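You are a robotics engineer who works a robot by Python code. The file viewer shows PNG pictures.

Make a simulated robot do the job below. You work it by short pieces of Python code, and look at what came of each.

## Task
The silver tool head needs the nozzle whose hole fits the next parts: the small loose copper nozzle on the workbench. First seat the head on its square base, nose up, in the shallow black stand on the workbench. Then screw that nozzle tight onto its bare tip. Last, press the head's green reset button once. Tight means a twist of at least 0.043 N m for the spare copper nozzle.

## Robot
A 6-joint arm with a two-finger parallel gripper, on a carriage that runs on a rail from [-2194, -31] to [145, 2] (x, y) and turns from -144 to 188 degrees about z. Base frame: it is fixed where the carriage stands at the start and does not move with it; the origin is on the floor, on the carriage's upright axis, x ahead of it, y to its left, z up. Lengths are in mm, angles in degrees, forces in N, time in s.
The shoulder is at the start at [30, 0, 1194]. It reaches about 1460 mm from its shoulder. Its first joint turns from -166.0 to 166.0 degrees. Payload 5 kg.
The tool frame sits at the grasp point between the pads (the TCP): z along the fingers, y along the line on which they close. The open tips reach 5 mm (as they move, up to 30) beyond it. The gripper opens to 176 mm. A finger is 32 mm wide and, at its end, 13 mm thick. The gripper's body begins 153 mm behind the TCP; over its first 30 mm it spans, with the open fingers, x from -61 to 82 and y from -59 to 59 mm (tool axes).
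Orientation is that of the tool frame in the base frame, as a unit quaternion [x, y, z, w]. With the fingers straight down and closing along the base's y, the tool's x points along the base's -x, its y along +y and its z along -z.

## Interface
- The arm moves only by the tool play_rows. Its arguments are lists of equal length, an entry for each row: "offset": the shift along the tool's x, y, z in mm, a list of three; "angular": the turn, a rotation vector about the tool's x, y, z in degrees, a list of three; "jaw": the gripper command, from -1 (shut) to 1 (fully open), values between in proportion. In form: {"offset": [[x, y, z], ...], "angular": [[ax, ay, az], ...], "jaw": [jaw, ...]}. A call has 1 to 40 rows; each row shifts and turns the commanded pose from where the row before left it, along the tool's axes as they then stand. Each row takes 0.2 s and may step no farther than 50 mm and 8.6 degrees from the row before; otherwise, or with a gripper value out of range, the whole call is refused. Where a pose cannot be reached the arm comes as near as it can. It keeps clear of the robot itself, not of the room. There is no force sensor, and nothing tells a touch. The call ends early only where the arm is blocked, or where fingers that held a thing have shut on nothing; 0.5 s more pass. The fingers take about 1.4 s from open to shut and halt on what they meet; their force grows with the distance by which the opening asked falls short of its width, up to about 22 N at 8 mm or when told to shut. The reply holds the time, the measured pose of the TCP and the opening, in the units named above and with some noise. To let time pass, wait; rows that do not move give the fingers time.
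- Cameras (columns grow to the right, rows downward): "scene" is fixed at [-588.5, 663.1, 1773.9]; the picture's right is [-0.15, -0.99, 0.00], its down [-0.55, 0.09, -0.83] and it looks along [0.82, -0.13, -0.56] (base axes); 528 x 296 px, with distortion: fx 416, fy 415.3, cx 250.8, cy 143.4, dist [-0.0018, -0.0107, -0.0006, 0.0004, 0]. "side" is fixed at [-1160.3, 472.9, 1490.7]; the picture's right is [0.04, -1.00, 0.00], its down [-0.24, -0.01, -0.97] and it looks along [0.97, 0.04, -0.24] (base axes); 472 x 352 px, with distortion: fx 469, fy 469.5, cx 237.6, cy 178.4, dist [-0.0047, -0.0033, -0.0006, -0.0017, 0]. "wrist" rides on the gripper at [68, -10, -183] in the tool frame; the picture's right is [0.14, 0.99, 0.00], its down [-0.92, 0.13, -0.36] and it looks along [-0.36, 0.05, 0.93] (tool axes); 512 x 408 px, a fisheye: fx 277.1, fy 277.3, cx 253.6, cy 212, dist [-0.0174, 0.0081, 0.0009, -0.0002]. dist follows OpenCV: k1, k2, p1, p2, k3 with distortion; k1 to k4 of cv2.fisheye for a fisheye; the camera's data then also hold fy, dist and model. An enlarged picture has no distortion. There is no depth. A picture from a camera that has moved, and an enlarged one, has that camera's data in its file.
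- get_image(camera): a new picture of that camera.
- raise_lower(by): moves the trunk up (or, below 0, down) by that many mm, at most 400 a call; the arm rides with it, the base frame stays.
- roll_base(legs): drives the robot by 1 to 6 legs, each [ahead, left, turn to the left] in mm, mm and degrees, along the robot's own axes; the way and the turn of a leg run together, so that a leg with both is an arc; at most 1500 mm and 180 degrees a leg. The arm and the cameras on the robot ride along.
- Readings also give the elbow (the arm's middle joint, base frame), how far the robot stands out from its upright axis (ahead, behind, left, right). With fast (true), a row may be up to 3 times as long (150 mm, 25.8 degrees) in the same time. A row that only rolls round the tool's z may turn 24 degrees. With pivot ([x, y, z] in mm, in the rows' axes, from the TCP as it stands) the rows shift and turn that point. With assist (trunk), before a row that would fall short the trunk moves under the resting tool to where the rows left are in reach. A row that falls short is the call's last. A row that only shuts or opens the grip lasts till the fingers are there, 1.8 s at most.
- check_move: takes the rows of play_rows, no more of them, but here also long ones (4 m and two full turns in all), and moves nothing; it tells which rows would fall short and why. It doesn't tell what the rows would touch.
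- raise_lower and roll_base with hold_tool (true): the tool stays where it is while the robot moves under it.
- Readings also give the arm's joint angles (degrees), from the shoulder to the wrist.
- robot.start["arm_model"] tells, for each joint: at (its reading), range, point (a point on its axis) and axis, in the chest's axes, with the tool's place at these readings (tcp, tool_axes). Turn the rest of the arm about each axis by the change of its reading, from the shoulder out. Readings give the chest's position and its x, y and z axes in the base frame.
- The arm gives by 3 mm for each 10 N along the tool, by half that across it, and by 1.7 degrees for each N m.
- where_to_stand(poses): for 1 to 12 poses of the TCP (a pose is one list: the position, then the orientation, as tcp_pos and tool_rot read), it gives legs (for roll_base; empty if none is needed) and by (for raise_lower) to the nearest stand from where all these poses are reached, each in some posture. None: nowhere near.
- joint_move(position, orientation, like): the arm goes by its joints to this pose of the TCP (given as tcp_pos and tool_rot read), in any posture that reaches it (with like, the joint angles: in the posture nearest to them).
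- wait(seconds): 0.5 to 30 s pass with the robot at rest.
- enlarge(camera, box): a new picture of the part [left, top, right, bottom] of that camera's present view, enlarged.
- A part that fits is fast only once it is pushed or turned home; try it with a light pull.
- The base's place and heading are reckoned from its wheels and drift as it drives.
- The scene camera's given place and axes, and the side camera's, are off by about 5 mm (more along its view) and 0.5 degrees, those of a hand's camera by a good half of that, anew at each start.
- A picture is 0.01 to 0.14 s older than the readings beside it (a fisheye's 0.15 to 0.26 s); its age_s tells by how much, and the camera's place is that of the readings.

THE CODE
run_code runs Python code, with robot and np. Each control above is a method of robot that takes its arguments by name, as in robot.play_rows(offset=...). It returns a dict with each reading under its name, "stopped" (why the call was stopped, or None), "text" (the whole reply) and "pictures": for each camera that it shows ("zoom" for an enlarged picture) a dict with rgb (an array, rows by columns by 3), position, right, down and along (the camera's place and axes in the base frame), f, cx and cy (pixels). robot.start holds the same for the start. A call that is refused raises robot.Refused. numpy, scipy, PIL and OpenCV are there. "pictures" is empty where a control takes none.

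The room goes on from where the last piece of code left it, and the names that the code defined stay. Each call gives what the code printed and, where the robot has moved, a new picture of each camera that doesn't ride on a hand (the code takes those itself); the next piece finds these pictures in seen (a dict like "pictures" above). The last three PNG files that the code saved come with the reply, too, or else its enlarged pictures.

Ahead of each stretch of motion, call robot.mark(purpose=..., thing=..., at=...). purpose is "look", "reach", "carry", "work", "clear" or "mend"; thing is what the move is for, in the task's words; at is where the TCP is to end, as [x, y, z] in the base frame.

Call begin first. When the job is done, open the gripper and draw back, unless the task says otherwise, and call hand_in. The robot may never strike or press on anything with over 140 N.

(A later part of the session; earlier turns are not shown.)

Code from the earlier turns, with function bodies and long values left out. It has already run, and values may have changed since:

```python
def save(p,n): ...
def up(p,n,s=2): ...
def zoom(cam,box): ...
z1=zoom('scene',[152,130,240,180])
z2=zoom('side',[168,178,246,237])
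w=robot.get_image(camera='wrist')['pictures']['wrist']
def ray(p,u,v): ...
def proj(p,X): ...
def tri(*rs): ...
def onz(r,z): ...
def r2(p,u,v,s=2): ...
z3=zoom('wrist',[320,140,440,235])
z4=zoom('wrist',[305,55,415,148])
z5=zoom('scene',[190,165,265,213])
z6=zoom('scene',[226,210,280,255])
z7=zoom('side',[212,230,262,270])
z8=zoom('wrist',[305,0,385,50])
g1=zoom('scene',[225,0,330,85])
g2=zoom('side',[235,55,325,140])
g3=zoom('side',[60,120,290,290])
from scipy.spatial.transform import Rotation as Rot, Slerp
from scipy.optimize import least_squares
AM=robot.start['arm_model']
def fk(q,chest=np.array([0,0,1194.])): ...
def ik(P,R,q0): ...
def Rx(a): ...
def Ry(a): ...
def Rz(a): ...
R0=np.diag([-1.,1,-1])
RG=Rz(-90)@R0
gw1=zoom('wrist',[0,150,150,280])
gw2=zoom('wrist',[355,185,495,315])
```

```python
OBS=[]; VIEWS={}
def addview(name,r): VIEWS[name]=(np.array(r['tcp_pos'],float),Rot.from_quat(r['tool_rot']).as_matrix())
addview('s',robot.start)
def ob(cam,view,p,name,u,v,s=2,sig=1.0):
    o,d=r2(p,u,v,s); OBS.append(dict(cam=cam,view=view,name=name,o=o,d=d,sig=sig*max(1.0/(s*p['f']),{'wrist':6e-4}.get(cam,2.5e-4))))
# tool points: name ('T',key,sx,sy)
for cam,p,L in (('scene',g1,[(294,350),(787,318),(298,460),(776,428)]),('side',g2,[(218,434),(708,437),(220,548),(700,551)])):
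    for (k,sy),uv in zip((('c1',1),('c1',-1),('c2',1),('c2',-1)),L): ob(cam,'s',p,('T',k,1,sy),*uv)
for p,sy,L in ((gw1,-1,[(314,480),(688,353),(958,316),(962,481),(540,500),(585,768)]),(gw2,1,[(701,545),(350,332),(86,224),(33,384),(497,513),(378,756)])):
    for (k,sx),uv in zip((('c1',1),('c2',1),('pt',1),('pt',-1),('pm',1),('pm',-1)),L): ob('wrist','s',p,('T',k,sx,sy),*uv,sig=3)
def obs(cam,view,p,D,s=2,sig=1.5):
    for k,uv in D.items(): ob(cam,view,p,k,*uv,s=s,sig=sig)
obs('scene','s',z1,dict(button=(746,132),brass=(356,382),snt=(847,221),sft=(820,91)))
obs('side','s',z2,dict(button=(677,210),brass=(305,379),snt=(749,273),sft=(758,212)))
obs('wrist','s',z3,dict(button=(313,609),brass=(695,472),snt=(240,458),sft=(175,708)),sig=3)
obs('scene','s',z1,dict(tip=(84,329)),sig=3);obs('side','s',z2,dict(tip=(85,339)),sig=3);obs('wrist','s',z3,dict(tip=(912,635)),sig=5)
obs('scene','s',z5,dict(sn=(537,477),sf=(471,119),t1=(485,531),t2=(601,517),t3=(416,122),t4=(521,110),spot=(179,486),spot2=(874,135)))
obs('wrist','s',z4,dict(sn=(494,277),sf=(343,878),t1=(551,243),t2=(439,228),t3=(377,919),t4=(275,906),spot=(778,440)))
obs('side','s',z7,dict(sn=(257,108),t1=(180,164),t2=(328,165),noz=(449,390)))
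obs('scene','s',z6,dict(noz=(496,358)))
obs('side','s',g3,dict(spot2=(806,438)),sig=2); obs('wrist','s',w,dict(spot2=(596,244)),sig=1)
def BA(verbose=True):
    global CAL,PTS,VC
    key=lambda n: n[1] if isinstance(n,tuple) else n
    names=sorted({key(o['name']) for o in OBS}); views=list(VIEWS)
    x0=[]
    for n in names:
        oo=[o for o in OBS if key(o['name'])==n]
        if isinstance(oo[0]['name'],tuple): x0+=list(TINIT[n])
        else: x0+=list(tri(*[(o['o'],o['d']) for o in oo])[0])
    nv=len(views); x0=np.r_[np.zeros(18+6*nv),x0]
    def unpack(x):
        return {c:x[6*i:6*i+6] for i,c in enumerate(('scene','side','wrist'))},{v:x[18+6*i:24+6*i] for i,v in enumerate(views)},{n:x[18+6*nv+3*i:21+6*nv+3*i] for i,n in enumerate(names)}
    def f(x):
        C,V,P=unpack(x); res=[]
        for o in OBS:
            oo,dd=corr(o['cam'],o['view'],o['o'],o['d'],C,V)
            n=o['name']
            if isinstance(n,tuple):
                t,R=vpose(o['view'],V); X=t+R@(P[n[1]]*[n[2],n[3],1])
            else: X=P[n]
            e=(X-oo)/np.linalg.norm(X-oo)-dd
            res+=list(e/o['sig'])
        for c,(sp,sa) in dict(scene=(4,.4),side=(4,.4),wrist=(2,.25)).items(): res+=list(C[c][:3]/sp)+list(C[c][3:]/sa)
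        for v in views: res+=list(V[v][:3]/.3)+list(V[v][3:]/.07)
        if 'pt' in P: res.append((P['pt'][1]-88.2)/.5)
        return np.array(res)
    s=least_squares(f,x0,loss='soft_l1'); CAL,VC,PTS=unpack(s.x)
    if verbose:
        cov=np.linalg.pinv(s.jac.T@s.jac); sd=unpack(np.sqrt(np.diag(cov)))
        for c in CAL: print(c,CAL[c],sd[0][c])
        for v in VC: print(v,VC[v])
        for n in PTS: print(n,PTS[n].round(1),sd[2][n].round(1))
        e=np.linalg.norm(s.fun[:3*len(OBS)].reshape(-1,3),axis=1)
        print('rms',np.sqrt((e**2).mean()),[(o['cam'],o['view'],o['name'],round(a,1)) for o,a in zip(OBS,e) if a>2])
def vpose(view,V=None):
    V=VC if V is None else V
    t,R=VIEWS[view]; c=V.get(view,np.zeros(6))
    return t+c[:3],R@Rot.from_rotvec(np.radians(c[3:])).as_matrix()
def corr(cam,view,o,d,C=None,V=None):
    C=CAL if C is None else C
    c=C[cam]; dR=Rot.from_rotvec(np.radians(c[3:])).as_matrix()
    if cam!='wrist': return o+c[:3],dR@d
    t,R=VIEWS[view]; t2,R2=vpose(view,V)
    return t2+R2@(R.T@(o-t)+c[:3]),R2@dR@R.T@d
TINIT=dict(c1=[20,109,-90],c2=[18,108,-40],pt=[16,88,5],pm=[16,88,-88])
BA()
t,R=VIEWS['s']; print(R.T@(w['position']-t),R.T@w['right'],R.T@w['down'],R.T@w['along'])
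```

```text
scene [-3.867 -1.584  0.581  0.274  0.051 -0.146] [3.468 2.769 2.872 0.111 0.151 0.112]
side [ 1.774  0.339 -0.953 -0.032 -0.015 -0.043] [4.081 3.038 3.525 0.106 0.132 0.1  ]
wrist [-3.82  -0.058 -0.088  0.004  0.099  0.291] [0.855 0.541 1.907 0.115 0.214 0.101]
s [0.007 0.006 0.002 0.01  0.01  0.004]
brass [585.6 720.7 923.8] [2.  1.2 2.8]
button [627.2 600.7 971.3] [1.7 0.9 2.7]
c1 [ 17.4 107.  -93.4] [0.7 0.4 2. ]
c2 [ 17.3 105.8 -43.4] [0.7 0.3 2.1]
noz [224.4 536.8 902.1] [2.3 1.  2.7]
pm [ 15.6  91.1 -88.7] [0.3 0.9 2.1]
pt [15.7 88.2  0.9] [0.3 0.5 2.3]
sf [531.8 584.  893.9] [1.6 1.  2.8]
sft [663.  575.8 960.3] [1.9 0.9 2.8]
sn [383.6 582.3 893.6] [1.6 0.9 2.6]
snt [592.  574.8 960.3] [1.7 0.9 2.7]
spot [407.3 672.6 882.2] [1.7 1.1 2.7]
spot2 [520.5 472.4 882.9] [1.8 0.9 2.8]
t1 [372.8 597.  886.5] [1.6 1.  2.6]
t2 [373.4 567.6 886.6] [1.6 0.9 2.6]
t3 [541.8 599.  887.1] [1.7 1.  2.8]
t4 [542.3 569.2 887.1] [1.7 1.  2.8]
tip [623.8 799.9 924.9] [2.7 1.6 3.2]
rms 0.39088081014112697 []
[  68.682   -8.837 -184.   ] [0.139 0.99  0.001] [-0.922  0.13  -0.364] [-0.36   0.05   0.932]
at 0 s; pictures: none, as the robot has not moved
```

```python
def cr(cam,view,p,u,v,s=2): return corr(cam,view,*r2(p,u,v,s))
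def cpic(cam,view,p):
    q=dict(p)
    for k in ('right','down','along'): q['position'],q[k]=corr(cam,view,np.array(p['position'],float),np.array(p[k],float))
    return q
def onx(r,x):
    o,d=r; return (o+d*(x-o[0])/d[0]).round(1)
sp=robot.start['pictures']
print('shelf',tri(cr('scene','s',sp['scene'],77,91,1),cr('side','s',sp['side'],113,109,1)))
print('cab top',tri(cr('scene','s',sp['scene'],120,96,1),cr('side','s',g3,367,98)))
for n,uv in dict(cyltop=(388,221),cylbot=(388,464),cyltop2=(740,221),cylbot2=(740,468),ring=(327,255),ring2=(295,255)).items(): print(n,onx(cr('side','s',z2,*uv),626.5))
for n,uv in dict(plate1=(763,380),plate2=(803,380),pb=(783,498)).items(): print(n,onx(cr('side','s',z2,*uv),585))
CMD=[np.array(robot.start['tcp_pos'],float),Rot.from_quat(robot.start['tool_rot']).as_matrix(),1.0]
def jw(mm): return mm/88-1
def rows(poses,start=None):
    P,R=(CMD[0],CMD[1]) if start is None else start
    off=[];ang=[]
    for p,r in poses:
        off.append([round(float(a),3) for a in R.T@(p-P)]); ang.append([round(float(a),4) for a in np.degrees(Rot.from_matrix(R.T@r).as_rotvec())]); P,R=p,r
    return off,ang
def ease(n,a=0.25):
    t=(np.arange(n)+.5)/n; v=np.minimum(1,np.minimum(t,1-t)/a); return np.cumsum(v)/v.sum()
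def bez(C,s):
    C=[np.array(c,float) for c in C]
    while len(C)>1: C=[(1-s)*a+s*b for a,b in zip(C,C[1:])]
    return C[0]
def path(ctrl,R1,n,start=None,rs=(0,1),a=0.25):
    P,R=(CMD[0],CMD[1]) if start is None else start
    rv=Rot.from_matrix(R.T@R1).as_rotvec()
    return [(bez([P]+list(ctrl),s),R@Rot.from_rotvec(rv*np.clip((s-rs[0])/(rs[1]-rs[0]),0,1)).as_matrix()) for s in ease(n,a)]
def chk(poses):
    o,a=rows(poses); print('max step',np.linalg.norm(o,axis=1).max().round(1),np.linalg.norm(a,axis=1).max().round(1))
    print(robot.check_move(offset=o,angular=a,jaw=[CMD[2]]*len(o))['text'])
def play(poses,jaw=None):
    global LAST
    o,a=rows(poses)
    j=[CMD[2]]*len(o) if jaw is None else ([float(jaw)]*len(o) if np.isscalar(jaw) else [float(x) for x in jaw])
    r=robot.play_rows(offset=o,angular=a,jaw=j); LAST=r
    CMD[:]=[poses[-1][0],poses[-1][1],j[-1]]
    R=Rot.from_quat(r['tool_rot']).as_matrix()
    print('t',r['time_s'],'stopped',r['stopped'],'pos',r['tcp_pos'],'err',np.array(r['tcp_pos'])-CMD[0],'rot err(tool)',np.degrees(Rot.from_matrix(CMD[1].T@R).as_rotvec()),'grip',r['grip_width'],'q',r['joint angles'])
    return r
LEAN=25
RH=Rz(0.9)@Rx(-LEAN)@RG
H0=np.array([626.3,642,926.])
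PRE=H0-RH[:,2]*125
p1=path([[600,600,1215],PRE-RH[:,2]*70,PRE],RH,18,rs=(0,0.92))
chk(p1)
p2=[(H0-RH[:,2]*5,RH)]+[(np.array(P,float),Rx(a-LEAN)@RG) for P,a in (([600,630,1020],20),([560,610,1050],45),([500,590,1060],70),([457,583,1040],90),([457,583,975],90))]
chk(p1+p2)
```

```text
shelf (array([ 327.2,  928.6, 1340.9]), [3.4, 3.4])
cab top (array([ 606.3,  884.4, 1182.6]), [1.0, 1.0])
cyltop [626.5 697.5 966.3]
cylbot [626.5 699.2 880.7]
cyltop2 [626.5 579.6 967.8]
cylbot2 [626.5 579.9 881.1]
ring [626.5 718.3 954.2]
ring2 [626.5 729.1 954.1]
plate1 [585.  569.7 925.7]
plate2 [585.  556.6 925.9]
pb [585.  563.2 885. ]
max step 40.5 7.4
every row is in reach
max step 120.0 25.0
every row is in reach
at 0 s; pictures: scene, side
```

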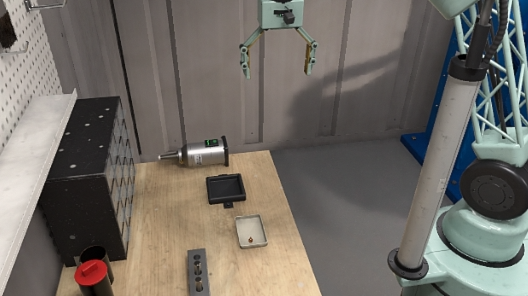

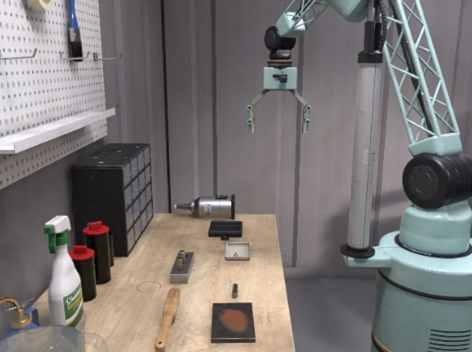

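```python
LEAN=20
RH=Rz(0.9)@Rx(-LEAN)@RG
H0=np.array([626.3,641,925.])
PRE=H0+[0,15,115]
p1=path([[600,570,1205],PRE+[0,8,70],PRE],RH,17,rs=(0,0.95))
o,a=rows(p1); print(np.linalg.norm(o,axis=1).max(),np.linalg.norm(a,axis=1).max())
robot.mark(purpose='reach',thing='silver tool head',at=H0.tolist())
r=play(p1,np.linspace(1,jw(135),len(p1)+1)[1:]); print(r['text'],r['pictures'].keys())
addview('a',r)
wa=robot.get_image(camera='wrist')['pictures']['wrist']; up(wa,'a.png')
def zat(cam,view,X,half,full=None):
    p=full if full is not None else sp[cam]
    u,v=proj(cpic(cam,view,p),X)[0]; H,W=p['rgb'].shape[:2]
    hy=half if cam=='wrist' else half*H/W
    return zoom(cam,[int(max(0,round(u-half))),int(max(0,round(v-hy))),int(min(W,round(u+half))),int(min(H,round(v+hy)))])
za1=zat('wrist','a',[620,660,940],125,wa); up(za1,'b.png')
za2=zat('wrist','a',[457,583,895],70,wa); up(za2,'c.png')
```

```text
36.215192405950305 7.4830795812953905
t 4.0 stopped None pos [626.6, 658.0, 1041.6] err [0.3 2.  1.6] rot err(tool) [ 0.231  0.211 -0.046] grip 133.5 q [-52.3, 52.8, 0.0, 67.4, -12.4, 76.0, 146.1]
time_s: 4.0
tcp_pos: [626.6, 658.0, 1041.6]
tool_rot: [0.691, 0.702, -0.122, 0.121]
grip_width: 133.5
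joint angles: [-52.3, 52.8, 0.0, 67.4, -12.4, 76.0, 146.1]
elbow: [362.2, 428.3, 1551.3]
joints allow a turn about the tool's z of: [20.0, -310.0]
trunk travel left (down, up): [-161.0, 189.0]
robot x, y, heading: [0.9, -1.8, -0.1]
stands out: [725.0, 2426.0, 841.0, 247.0]
chest position: [-0.7, 0.2, 1193.8]
chest axes: [[1.0, 0.0, 0.0], [0.0, 1.0, -0.0001], [0.0, 0.0001, 1.0]] dict_keys([])
at 4 s; pictures: scene, side, a.png, b.png, c.png
```

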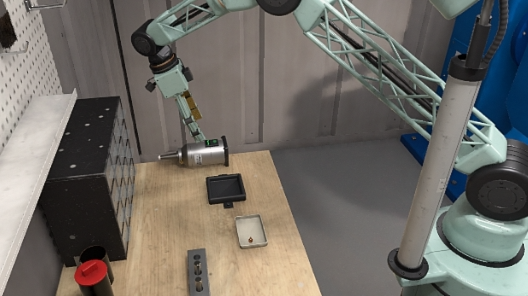

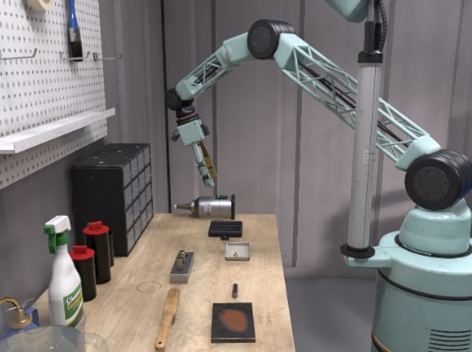

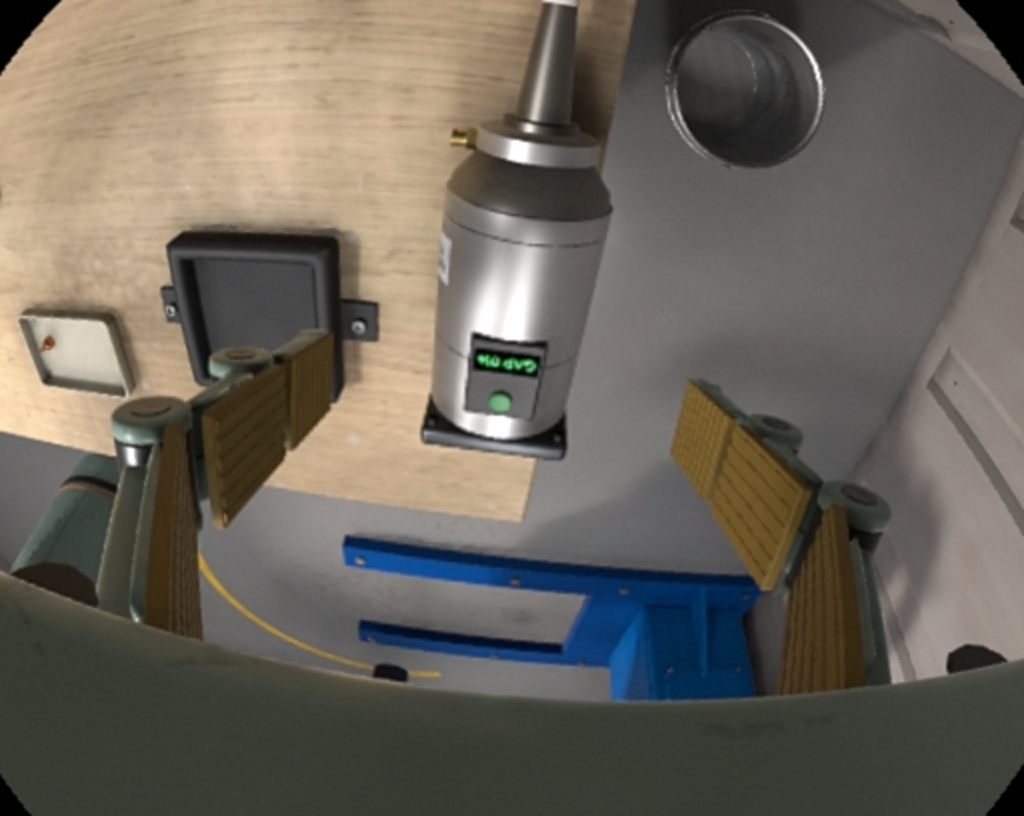

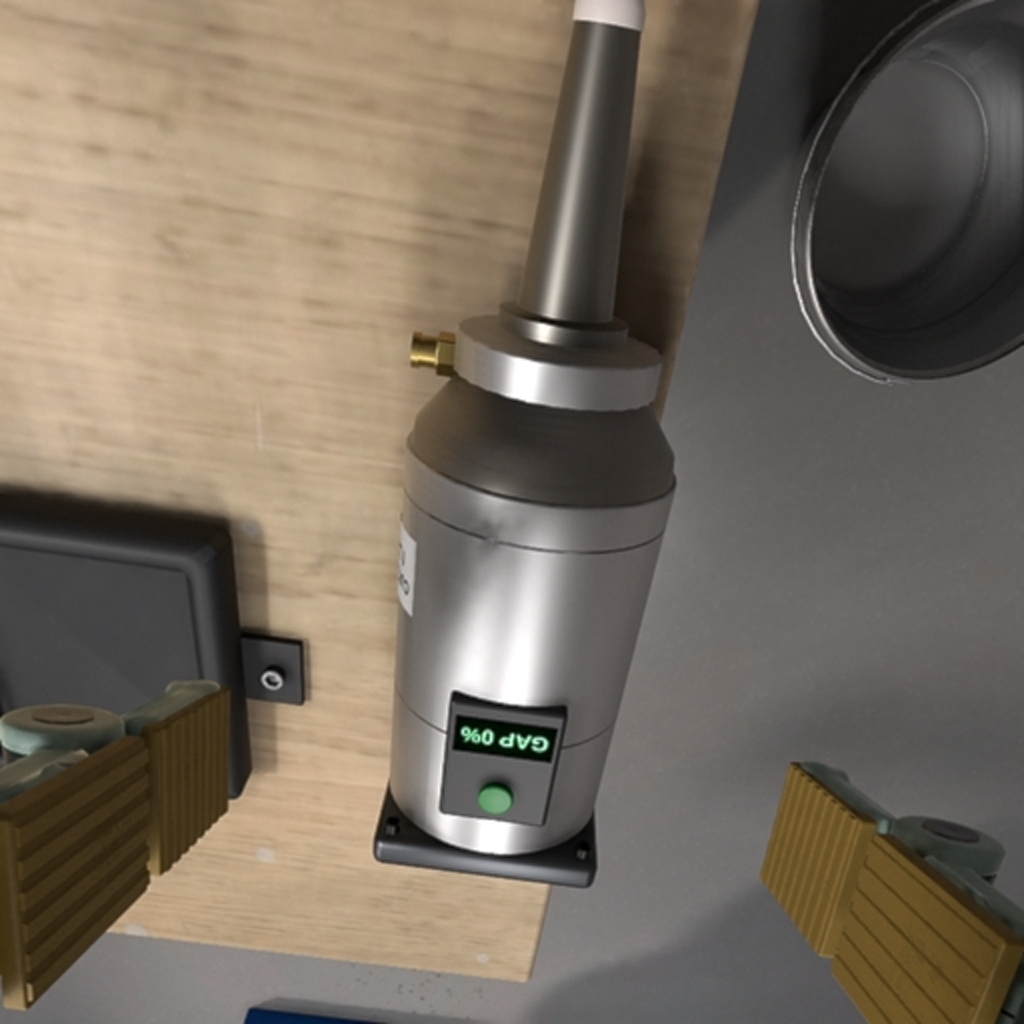

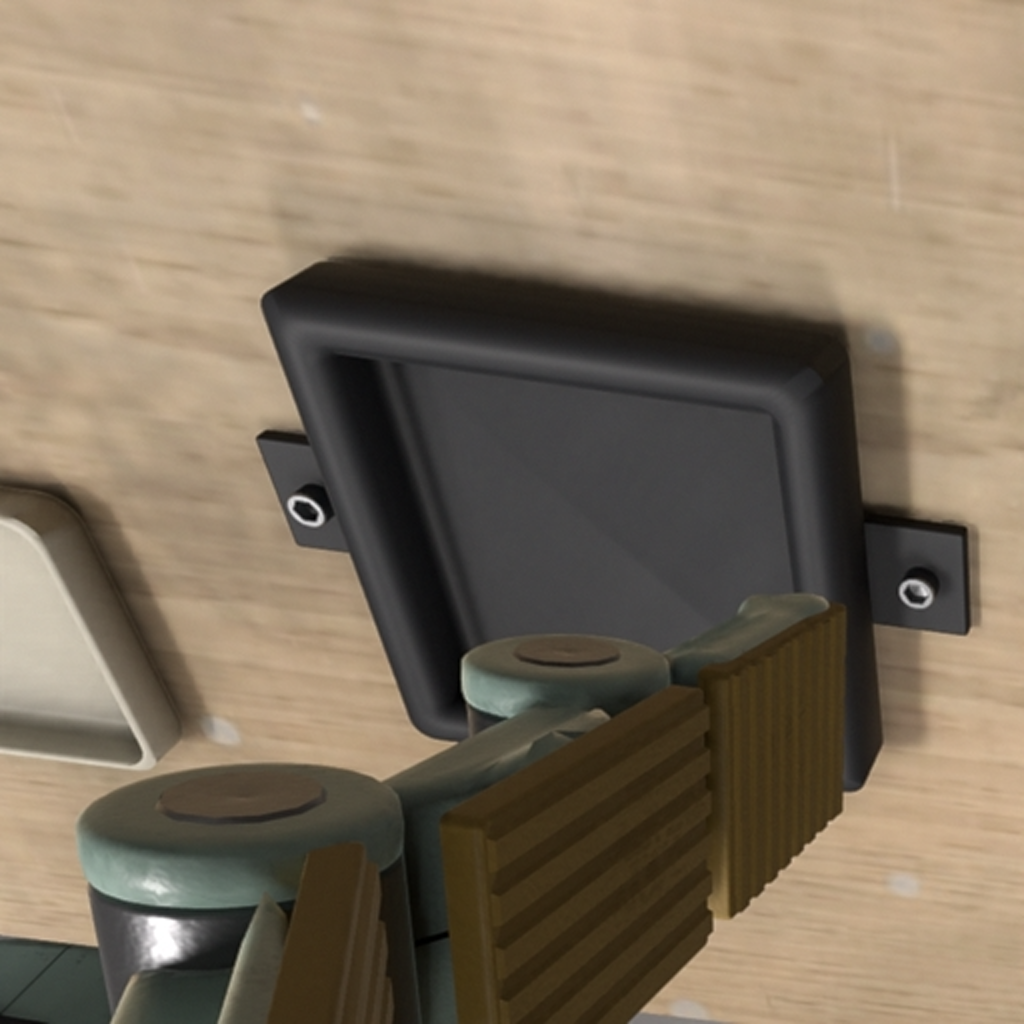

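```python
obs('wrist','a',za1,dict(button=(495,800),brass=(413,349),snt=(392,824),sft=(582,848),spot2=(265,855),spot3=(482,958)),sig=1.2)
obs('wrist','a',za2,dict(sn=(305,510),sf=(916,592),t1=(257,438),t2=(299,545),t3=(966,533),t4=(968,634),spot=(311,113),spot2=(904,884),spot4=(221,731),spot5=(880,340)))
obs('wrist','s',z8,dict(spot4=(209,698)),sig=2); obs('wrist','s',z4,dict(spot5=(536,872)),sig=3); obs('wrist','s',w,dict(spot3=(519,353)),sig=1)
BA()
za3=zat('wrist','a',PTS['noz'],22,wa); up(za3,'a.png')
za4=zat('side','a',np.array(r['tcp_pos'])+[0,10,30],40); up(za4,'b.png')
za5=zat('scene','a',np.array(r['tcp_pos'])+[0,10,30],65); up(za5,'c.png')
```

```text
scene [-5.989 -2.378  1.924  0.332  0.323 -0.081] [4.283 2.819 3.479 0.096 0.165 0.112]
side [-3.961 -0.901 -1.256 -0.002  0.152  0.008] [4.325 3.072 3.557 0.088 0.137 0.1  ]
wrist [-3.932 -0.245  5.133 -0.036  0.171  0.21 ] [0.741 0.421 3.007 0.083 0.144 0.083]
s [-0.257  0.105 -0.218  0.004  0.078 -0.039]
a [ 0.357 -0.086  0.212 -0.    -0.052 -0.003]
brass [583.  722.1 917. ] [0.7 0.9 2.7]
button [625.5 601.9 964.1] [0.7 0.8 2.7]
c1 [ 17.2 107.4 -87.7] [0.7 0.4 2.9]
c2 [ 17.2 106.2 -37.5] [0.7 0.4 2.8]
noz [221.7 537.3 895.8] [2.1 0.9 2.6]
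pm [ 15.6  91.1 -83.4] [0.3 0.9 3.3]
pt [15.7 88.3  6.4] [0.3 0.5 3.4]
sf [530.  585.4 886. ] [0.8 0.8 2.6]
sft [660.7 576.9 953.4] [0.8 0.8 2.7]
sn [381.5 583.3 886.4] [0.9 0.8 2.5]
snt [590.3 575.7 953.3] [0.7 0.8 2.7]
spot [404.9 673.7 875.4] [0.9 0.9 2.5]
spot2 [518.8 473.3 874.8] [0.8 0.8 2.6]
spot3 [637.8 414.9 873.6] [0.9 1.1 3. ]
spot4 [324.4 497.5 875.1] [1.2 0.9 2.7]
spot5 [521.2 644.2 875.5] [0.9 1.  2.9]
t1 [370.7 597.8 879.6] [1.  0.8 2.4]
t2 [371.3 568.3 879.5] [1.  0.8 2.4]
t3 [540.6 600.4 879. ] [0.7 0.8 2.6]
t4 [540.8 570.5 878.9] [0.7 0.8 2.6]
tip [622.1 801.9 917.6] [2.1 1.4 3.2]
rms 0.5544138790855588 []
at 4 s; pictures: a.png, b.png, c.png
```

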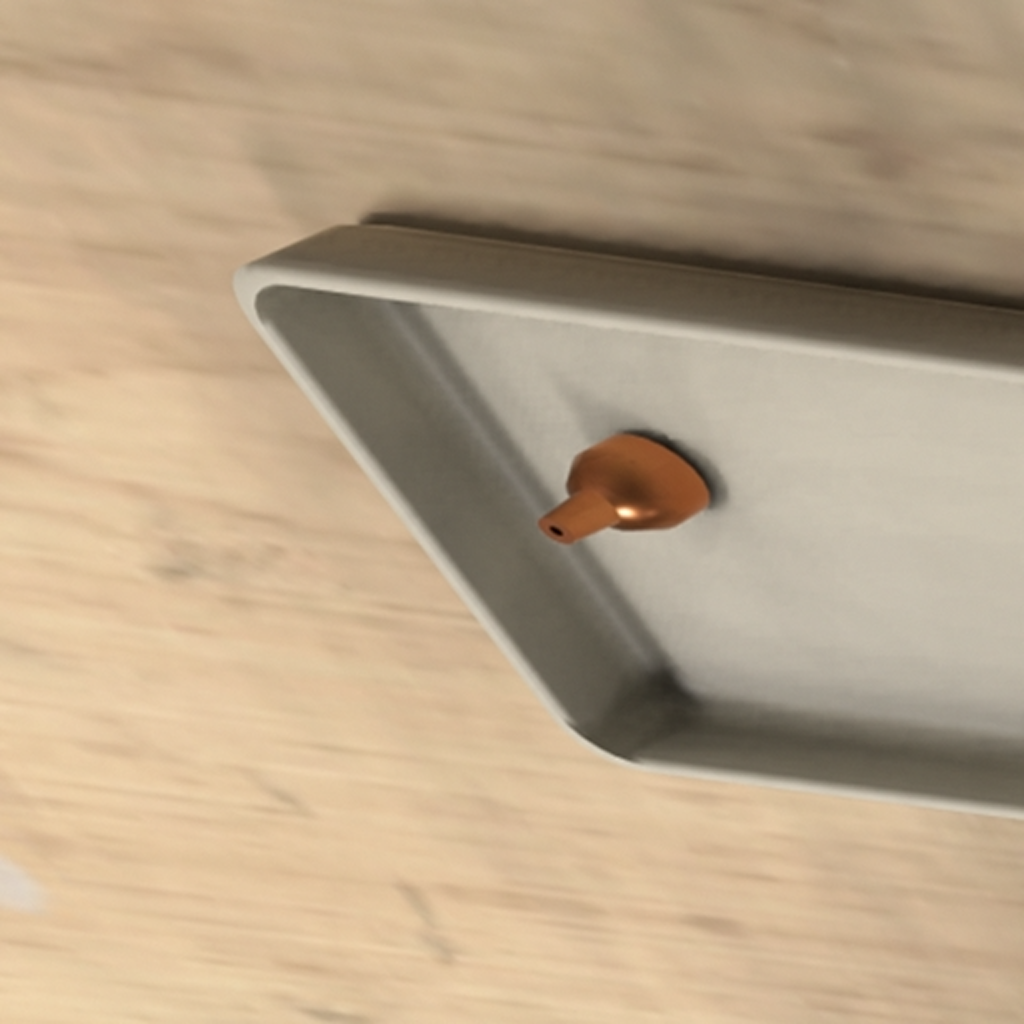

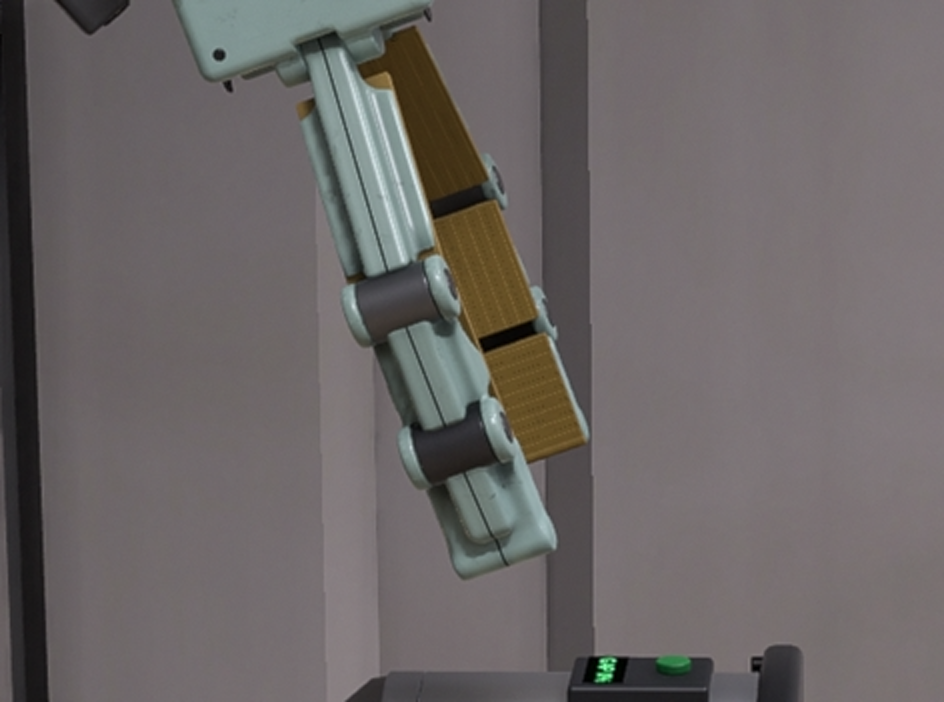

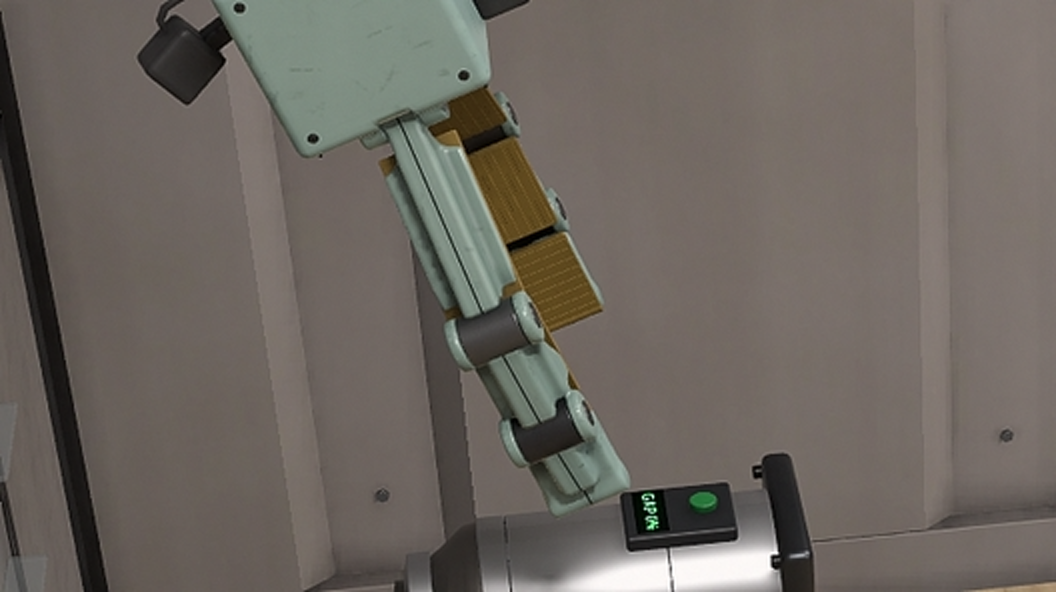

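```python
obs('wrist','a',za3,dict(noz=(556,530)))
TINIT['pta']=[16,67,20]
ob('side','a',za4,('T','pta',-1,1),586,443,sig=2); ob('scene','a',za5,('T','pta',-1,1),602,310,sig=2)
ob('wrist','a',za1,('T','pta',-1,1),762,878,sig=2); ob('wrist','a',za1,('T','pta',1,1),792,764,sig=2)
ob('wrist','a',za2,('T','pta',-1,-1),844,812,sig=3); ob('wrist','a',za2,('T','pta',1,-1),845,606,sig=3)
PRI=[('pt',1,88.2,.5),('pt',2,4.6,.7)]
def BA(verbose=True):
    global CAL,PTS,VC
    key=lambda n: n[1] if isinstance(n,tuple) else n
    names=sorted({key(o['name']) for o in OBS}); views=list(VIEWS)
    x0=[]
    for n in names:
        oo=[o for o in OBS if key(o['name'])==n]
        if n in PTS: x0+=list(PTS[n])
        elif isinstance(oo[0]['name'],tuple): x0+=list(TINIT[n])
        else: x0+=list(tri(*[corr(o['cam'],o['view'],o['o'],o['d']) for o in oo])[0])
    nv=len(views); x0=np.r_[CAL['scene'],CAL['side'],CAL['wrist'],np.zeros(6*nv),x0]
    def unpack(x):
        return {c:x[6*i:6*i+6] for i,c in enumerate(('scene','side','wrist'))},{v:x[18+6*i:24+6*i] for i,v in enumerate(views)},{n:x[18+6*nv+3*i:21+6*nv+3*i] for i,n in enumerate(names)}
    def f(x):
        C,V,P=unpack(x); res=[]
        vp={v:vpose(v,V) for v in views}; dR={c:Rot.from_rotvec(np.radians(C[c][3:])).as_matrix() for c in C}
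        for o in OBS:
            c=o['cam']; t2,R2=vp[o['view']]
            if c!='wrist': oo,dd=o['o']+C[c][:3],dR[c]@o['d']
            else:
                t,R=VIEWS[o['view']]; oo,dd=t2+R2@(R.T@(o['o']-t)+C[c][:3]),R2@(dR[c]@(R.T@o['d']))
            n=o['name']
            X=t2+R2@(P[n[1]]*[n[2],n[3],1]) if isinstance(n,tuple) else P[n]
            res+=list(((X-oo)/np.linalg.norm(X-oo)-dd)/o['sig'])
        for c,(sp_,sa) in dict(scene=(5,.4),side=(5,.4),wrist=(3,.25)).items(): res+=list(C[c][:3]/sp_)+list(C[c][3:]/sa)
        for v in views: res+=list(V[v][:3]/.4)+list(V[v][3:]/.1)
        for n,i,m,s_ in PRI: res.append((P[n][i]-m)/s_)
        sz=[P[n][2] for n in names if n.startswith('spot')]; res+=list((np.array(sz)-np.mean(sz))/.3)
        return np.array(res)
    s=least_squares(f,x0,loss='soft_l1',f_scale=2); CAL,VC,PTS=unpack(s.x)
    if verbose:
        cov=np.linalg.pinv(s.jac.T@s.jac); sd=unpack(np.sqrt(np.diag(cov)))
        for c in CAL: print(c,CAL[c],sd[0][c])
        for v in VC: print(v,VC[v])
        for n in PTS: print(n,PTS[n].round(1),sd[2][n].round(1))
        e=np.linalg.norm(s.fun[:3*len(OBS)].reshape(-1,3),axis=1)
        print('rms',np.sqrt((e**2).mean()),[(o['cam'],o['view'],o['name'],round(a,1)) for o,a in zip(OBS,e) if a>2])
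BA()
zc=PTS['brass'][2]+.3
for nm,L in dict(ringc=[(574,21),(643,29)],nosebase=[(520,305),(613,316)],ring=[(456,345),(661,375)]).items():
    print(nm,np.mean([onz(cr('wrist','a',za1,*uv),zc) for uv in L],0))
for n,uv in dict(cyltop=(388,221),cylbot=(388,464),cyltop2=(740,221),cylbot2=(740,468),ct=(107,316),cb=(105,363),tip=(85,339)).items(): print(n,onx(cr('side','s',z2,*uv),625))
for n,uv in dict(plate1=(763,380),plate2=(803,380),pb=(783,498)).items(): print(n,onx(cr('side','s',z2,*uv),584))
```

```text
scene [-5.777 -2.427  1.427  0.332  0.244 -0.088] [2.927 2.74  2.793 0.094 0.126 0.108]
side [-3.128 -0.595 -2.254 -0.008  0.078 -0.004] [3.22  3.218 3.525 0.089 0.114 0.104]
wrist [-3.985  0.121  3.899 -0.047  0.08   0.232] [0.559 0.409 1.08  0.08  0.122 0.078]
s [-0.342  0.033 -0.325  0.036  0.123 -0.073]
a [ 0.411 -0.015  0.331 -0.016 -0.119  0.   ]
brass [583.5 722.  918.7] [0.6 0.7 1.3]
button [625.9 601.8 965.7] [0.6 0.6 1.1]
c1 [ 17.  107.3 -89.1] [0.5 0.3 1.1]
c2 [ 16.9 106.2 -39. ] [0.5 0.3 1.1]
noz [223.2 537.2 896.4] [1.1 0.8 1.2]
pm [ 15.6  90.8 -85.1] [0.3 0.7 1. ]
pt [15.7 88.1  4.5] [0.3 0.4 0.7]
pta [15.7 69.7 24.3] [0.3 0.6 1.2]
sf [530.5 585.3 887.7] [0.6 0.6 1.2]
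sft [661.2 576.7 955.1] [0.7 0.6 1.2]
sn [382.1 583.2 888. ] [0.8 0.7 1.1]
snt [590.8 575.6 954.9] [0.6 0.6 1.1]
spot [405.6 673.5 876.9] [0.8 0.7 1.1]
spot2 [519.3 473.2 876.8] [0.7 0.7 1.2]
spot3 [638.1 415.4 876.8] [0.8 1.  1.2]
spot4 [325.1 497.4 876.9] [1.  0.8 1.2]
spot5 [521.7 643.9 876.9] [0.7 0.7 1.2]
t1 [371.3 597.6 881.1] [0.8 0.7 1.1]
t2 [371.9 568.2 881.1] [0.8 0.7 1.1]
t3 [541.1 600.2 880.8] [0.6 0.6 1.2]
t4 [541.3 570.4 880.7] [0.6 0.6 1.2]
tip [622.4 801.5 919.4] [2.1 1.2 1.9]
rms 0.8230831117270548 [('wrist', 'a', ('T', 'pta', -1, 1), np.float64(2.4)), ('wrist', 'a', ('T', 'pta', 1, 1), np.float64(2.8)), ('wrist', 'a', ('T', 'pta', 1, -1), np.float64(2.9))]
ringc [623.4  794.45 919.  ]
nosebase [624.5 737.8 919. ]
ring [624.7  725.65 919.  ]
cyltop [625.  698.6 960.9]
cylbot [625.  700.3 875.1]
cyltop2 [625.  580.4 962.4]
cylbot2 [625.  580.7 875.4]
ct [625.  794.5 926.3]
cb [625.  795.8 909.7]
tip [625.  802.3 918.1]
plate1 [584.  570.5 920.1]
plate2 [584.  557.3 920.2]
pb [584.  564.  879.2]
at 4 s; pictures: none, as the robot has not moved
```

```python
def sync(r=None):
    r=LAST if r is None else r
    CMD[0]=np.array(r['tcp_pos'],float); CMD[1]=Rot.from_quat(r['tool_rot']).as_matrix()
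sync()
RH=Rz(0.7)@Rx(-LEAN)@RG
H0=np.array([625.1,642,919.2]); G=H0-5*RH[:,2]
robot.mark(purpose='reach',thing='silver tool head',at=G.round(1).tolist())
p=path([G],RH,7)
r=play(p,np.linspace(CMD[2],jw(112),8)[1:])
if r['stopped'] is None and np.linalg.norm(np.array(r['tcp_pos'])-G)<4:
    r=play([p[-1]],-1)
addview('b',r)
wb=robot.get_image(camera='wrist')['pictures']['wrist']; up(wb,'a.png')
zb1=zat('side','b',[625,680,940],42); up(zb1,'b.png')
zb2=zat('scene','b',[625,680,940],55); up(zb2,'c.png')
```

```text
t 5.7 stopped None pos [624.8, 641.9, 923.8] err [-0.279 -1.81  -0.098] rot err(tool) [0.061 0.05  0.113] grip 112.1 q [-51.9, 57.6, 0.0, 72.5, -13.6, 66.4, 148.5]
t 7.0 stopped None pos [626.5, 641.8, 922.7] err [ 1.421 -1.91  -1.198] rot err(tool) [0.061 0.05  0.113] grip 82.0 q [-51.8, 57.5, 0.0, 72.6, -13.7, 66.3, 148.6]
at 7 s; pictures: scene, side, a.png, b.png, c.png
```

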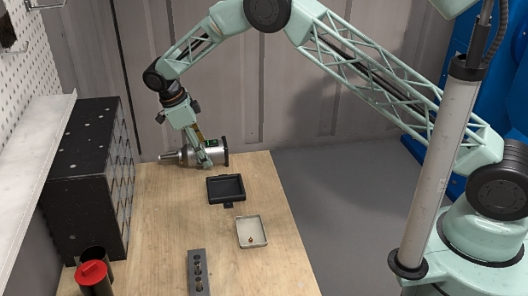

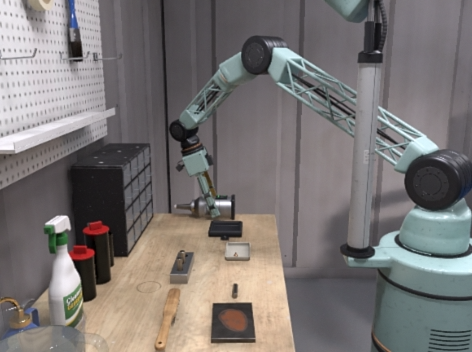

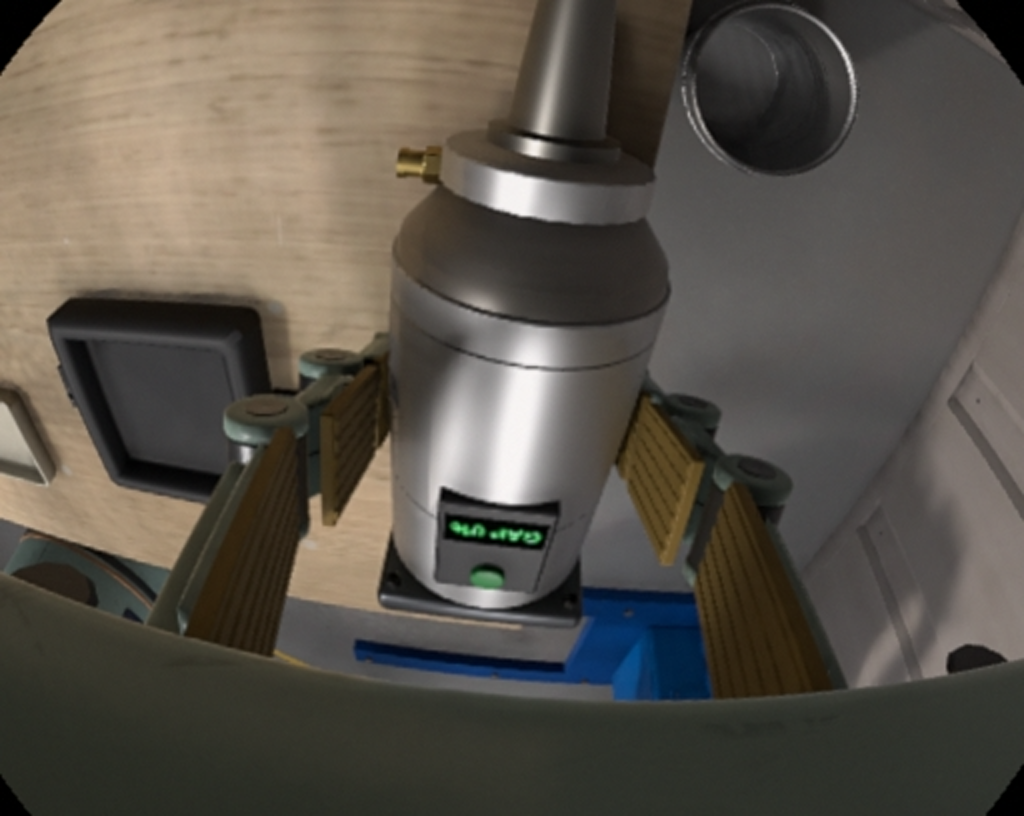

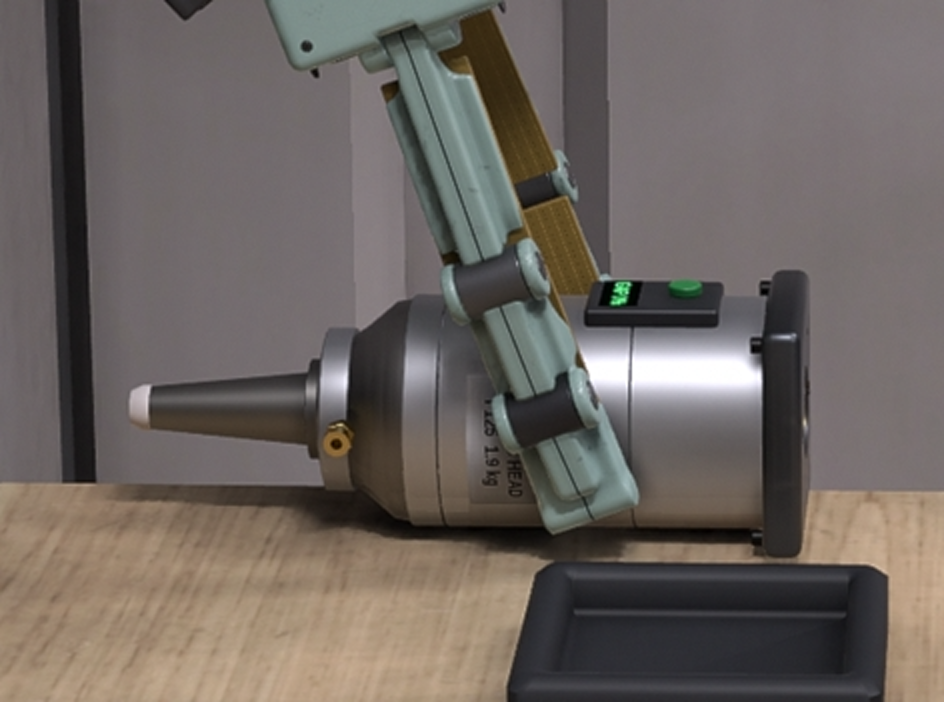

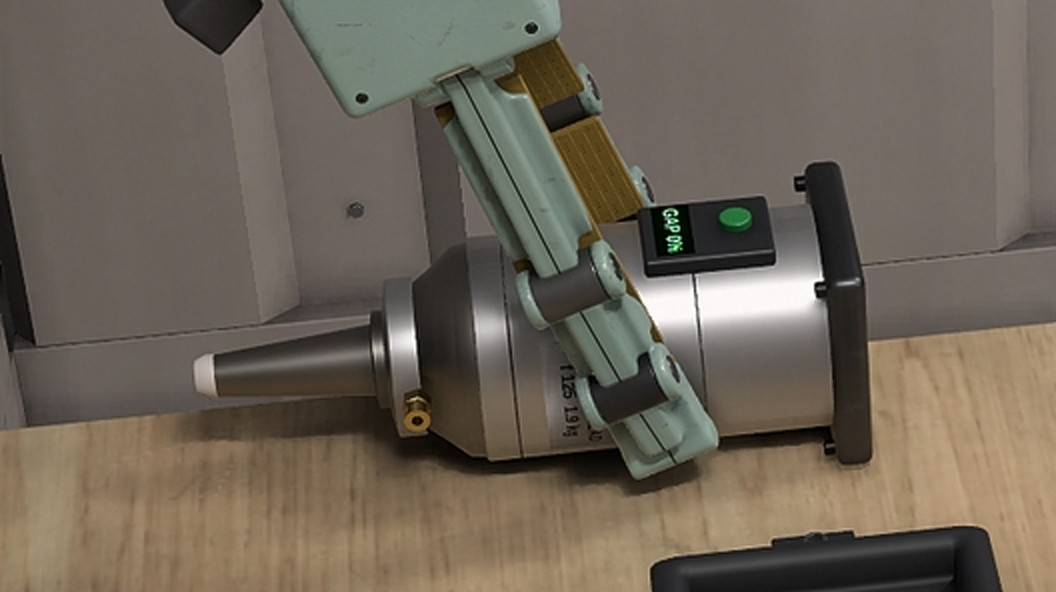

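```python
zb3=zat('wrist','b',[457,583,895],68,wb)
zb4=zoom('wrist',[180,230,310,330]); zb5=zoom('wrist',[180,20,340,150])
print(r['text']); print(wb['position'], VIEWS['b'][1].T@(wb['position']-VIEWS['b'][0]), VIEWS['a'][1].T@(wa['position']-VIEWS['a'][0]))
ST=np.array([456.3,584.2,887.])
robot.mark(purpose='carry',thing='silver tool head',at=[456.3,579.5,972])
r=play(path([G+[-4,0,30]],RH,5))
addview('c',r)
wc=robot.get_image(camera='wrist')['pictures']['wrist']; up(wc,'a.png')
zc1=zat('side','b',[625,680,940],42); up(zc1,'b.png'); up(zb3,'c.png')
print(VIEWS['c'][1].T@(wc['position']-VIEWS['c'][0]))
```

```text
time_s: 7.0
tcp_pos: [626.5, 641.8, 922.7]
tool_rot: [0.693, 0.7, -0.122, 0.123]
grip_width: 82.0
joint angles: [-51.8, 57.5, 0.0, 72.6, -13.7, 66.3, 148.6]
elbow: [383.0, 452.5, 1504.3]
joints allow a turn about the tool's z of: [20.0, -320.0]
trunk travel left (down, up): [-161.0, 189.0]
robot x, y, heading: [0.9, -1.8, -0.1]
stands out: [696.0, 2426.0, 827.0, 247.0]
chest position: [-0.7, 0.1, 1193.8]
chest axes: [[1.0, 0.0, 0.0], [0.0, 1.0, 0.0], [0.0, 0.0, 1.0]]
[ 614.   768.3 1070.8] [  68.489  -11.283 -182.412] [  69.57   -10.787 -180.787]
t 8.5 stopped None pos [621.9, 641.5, 951.3] err [ 0.821 -2.21  -2.598] rot err(tool) [0.061 0.05  0.113] grip 82.0 q [-52.1, 55.8, 0.0, 72.7, -13.4, 67.9, 148.3]
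[  69.854  -10.068 -183.014]
at 8 s; pictures: scene, side, a.png, b.png, c.png
```

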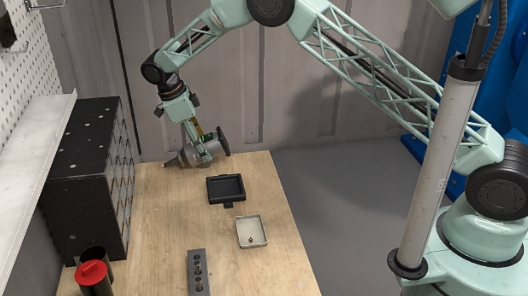

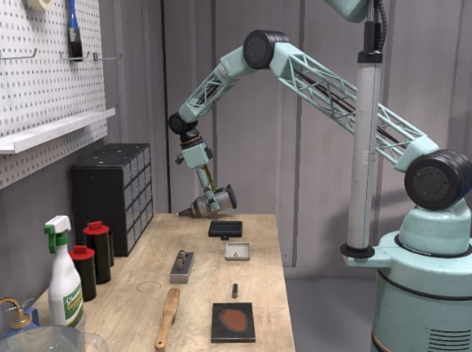

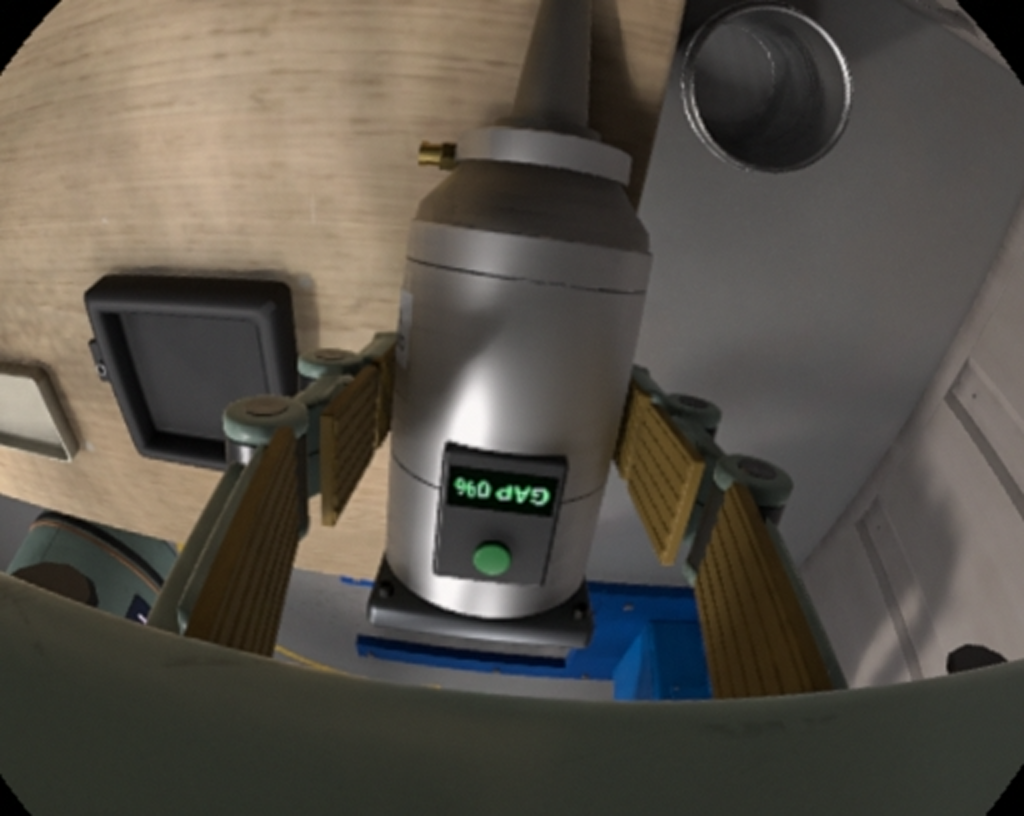

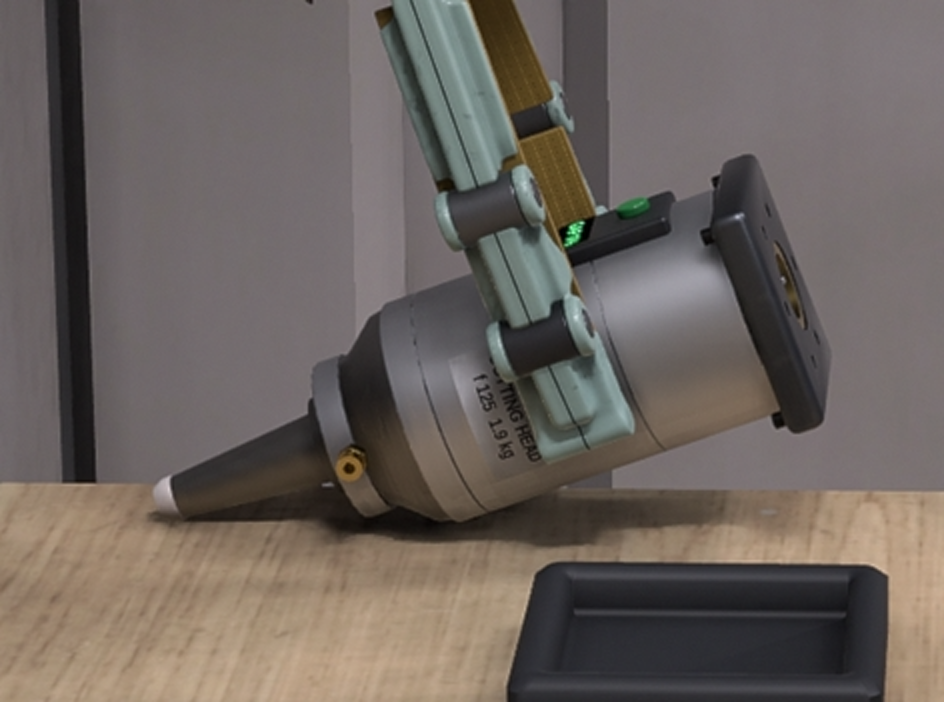

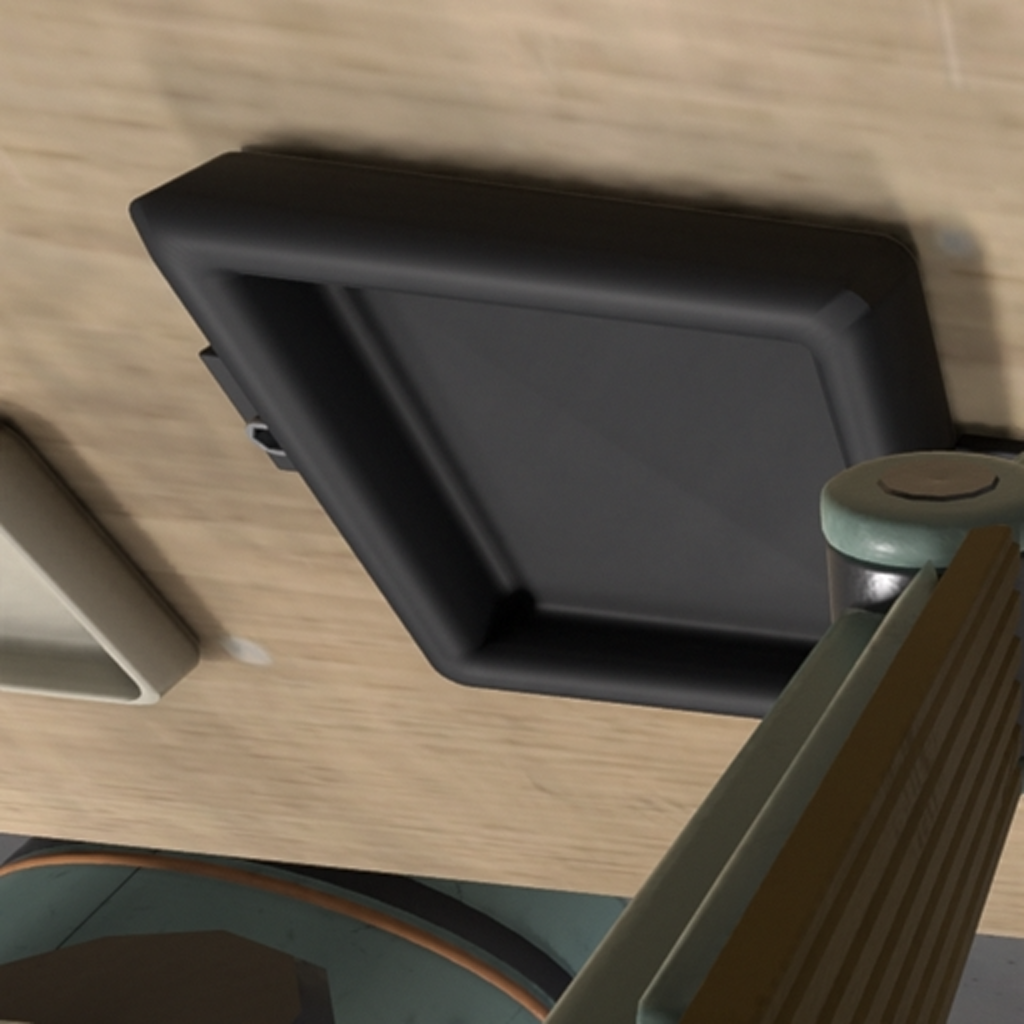

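```python
def camR(p):
    M=np.stack([p['right'],p['down'],p['along']],1); U,_,Vt=np.linalg.svd(M); return U@Vt
RC=np.array(AM['tool_axes'])@camR(w)
C0=np.array(AM['tool_axes'])@(w['position']-(np.array(AM['tcp'])+[-0.7,0.1,1193.8]))
print(C0)
def tcp_from_cam(p):
    R=camR(p)@RC.T; return p['position']-R@C0,R
for n,p in (('s',w),('a',wa),('b',wb),('c',wc)):
    t,R=tcp_from_cam(p); print(n,t,VIEWS[n][0],np.degrees(Rot.from_matrix(VIEWS[n][1].T@R).as_rotvec()),np.degrees(Rot.from_matrix(RH.T@R).as_rotvec()))
print(G)
for n,x,a,b in (('tip',623,(130,407),(157,499)),('brass',583.5,(336,443),(348,467)),('button',626,(686,286),(633,206)),('snt',590.8,(751,346),(702,236)),('snb',590.8,(752,540),(774,421))):
    print(n,onx(cr('side','b',zb1,*a),x),onx(cr('side','b',zc1,*b),x-4))
zc2=zat('scene','b',[625,680,940],55); up(zc2,'c.png')
```

```text
[  68.082   -9.1   -184.607]
s [ 573.9  395.5 1231.3] [ 574.5  395.1 1231.9] [-0.    -0.006 -0.115] [-15.576  15.759 -88.311]
a [ 624.916  658.021 1037.561] [ 626.6  658.  1041.6] [ 0.01  -0.025 -0.044] [ 0.173  0.185 -0.278]
b [625.084 641.524 920.458] [626.5 641.8 922.7] [-0.195  0.029 -0.114] [-0.134  0.079 -0.001]
c [621.407 642.432 949.385] [621.9 641.5 951.3] [-0.097 -0.081 -0.144] [-0.036 -0.031 -0.031]
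[625.079 643.71  923.898]
tip [623.  802.4 918.5] [619.  793.  885.1]
brass [583.5 722.5 918.8] [579.5 717.8 911.3]
button [626.  601.5 965.5] [622.  619.8 996.1]
snt [590.8 576.2 954.2] [586.8 592.9 995.2]
snb [590.8 576.1 882.4] [586.8 568.  928. ]
at 8 s; pictures: c.png
```

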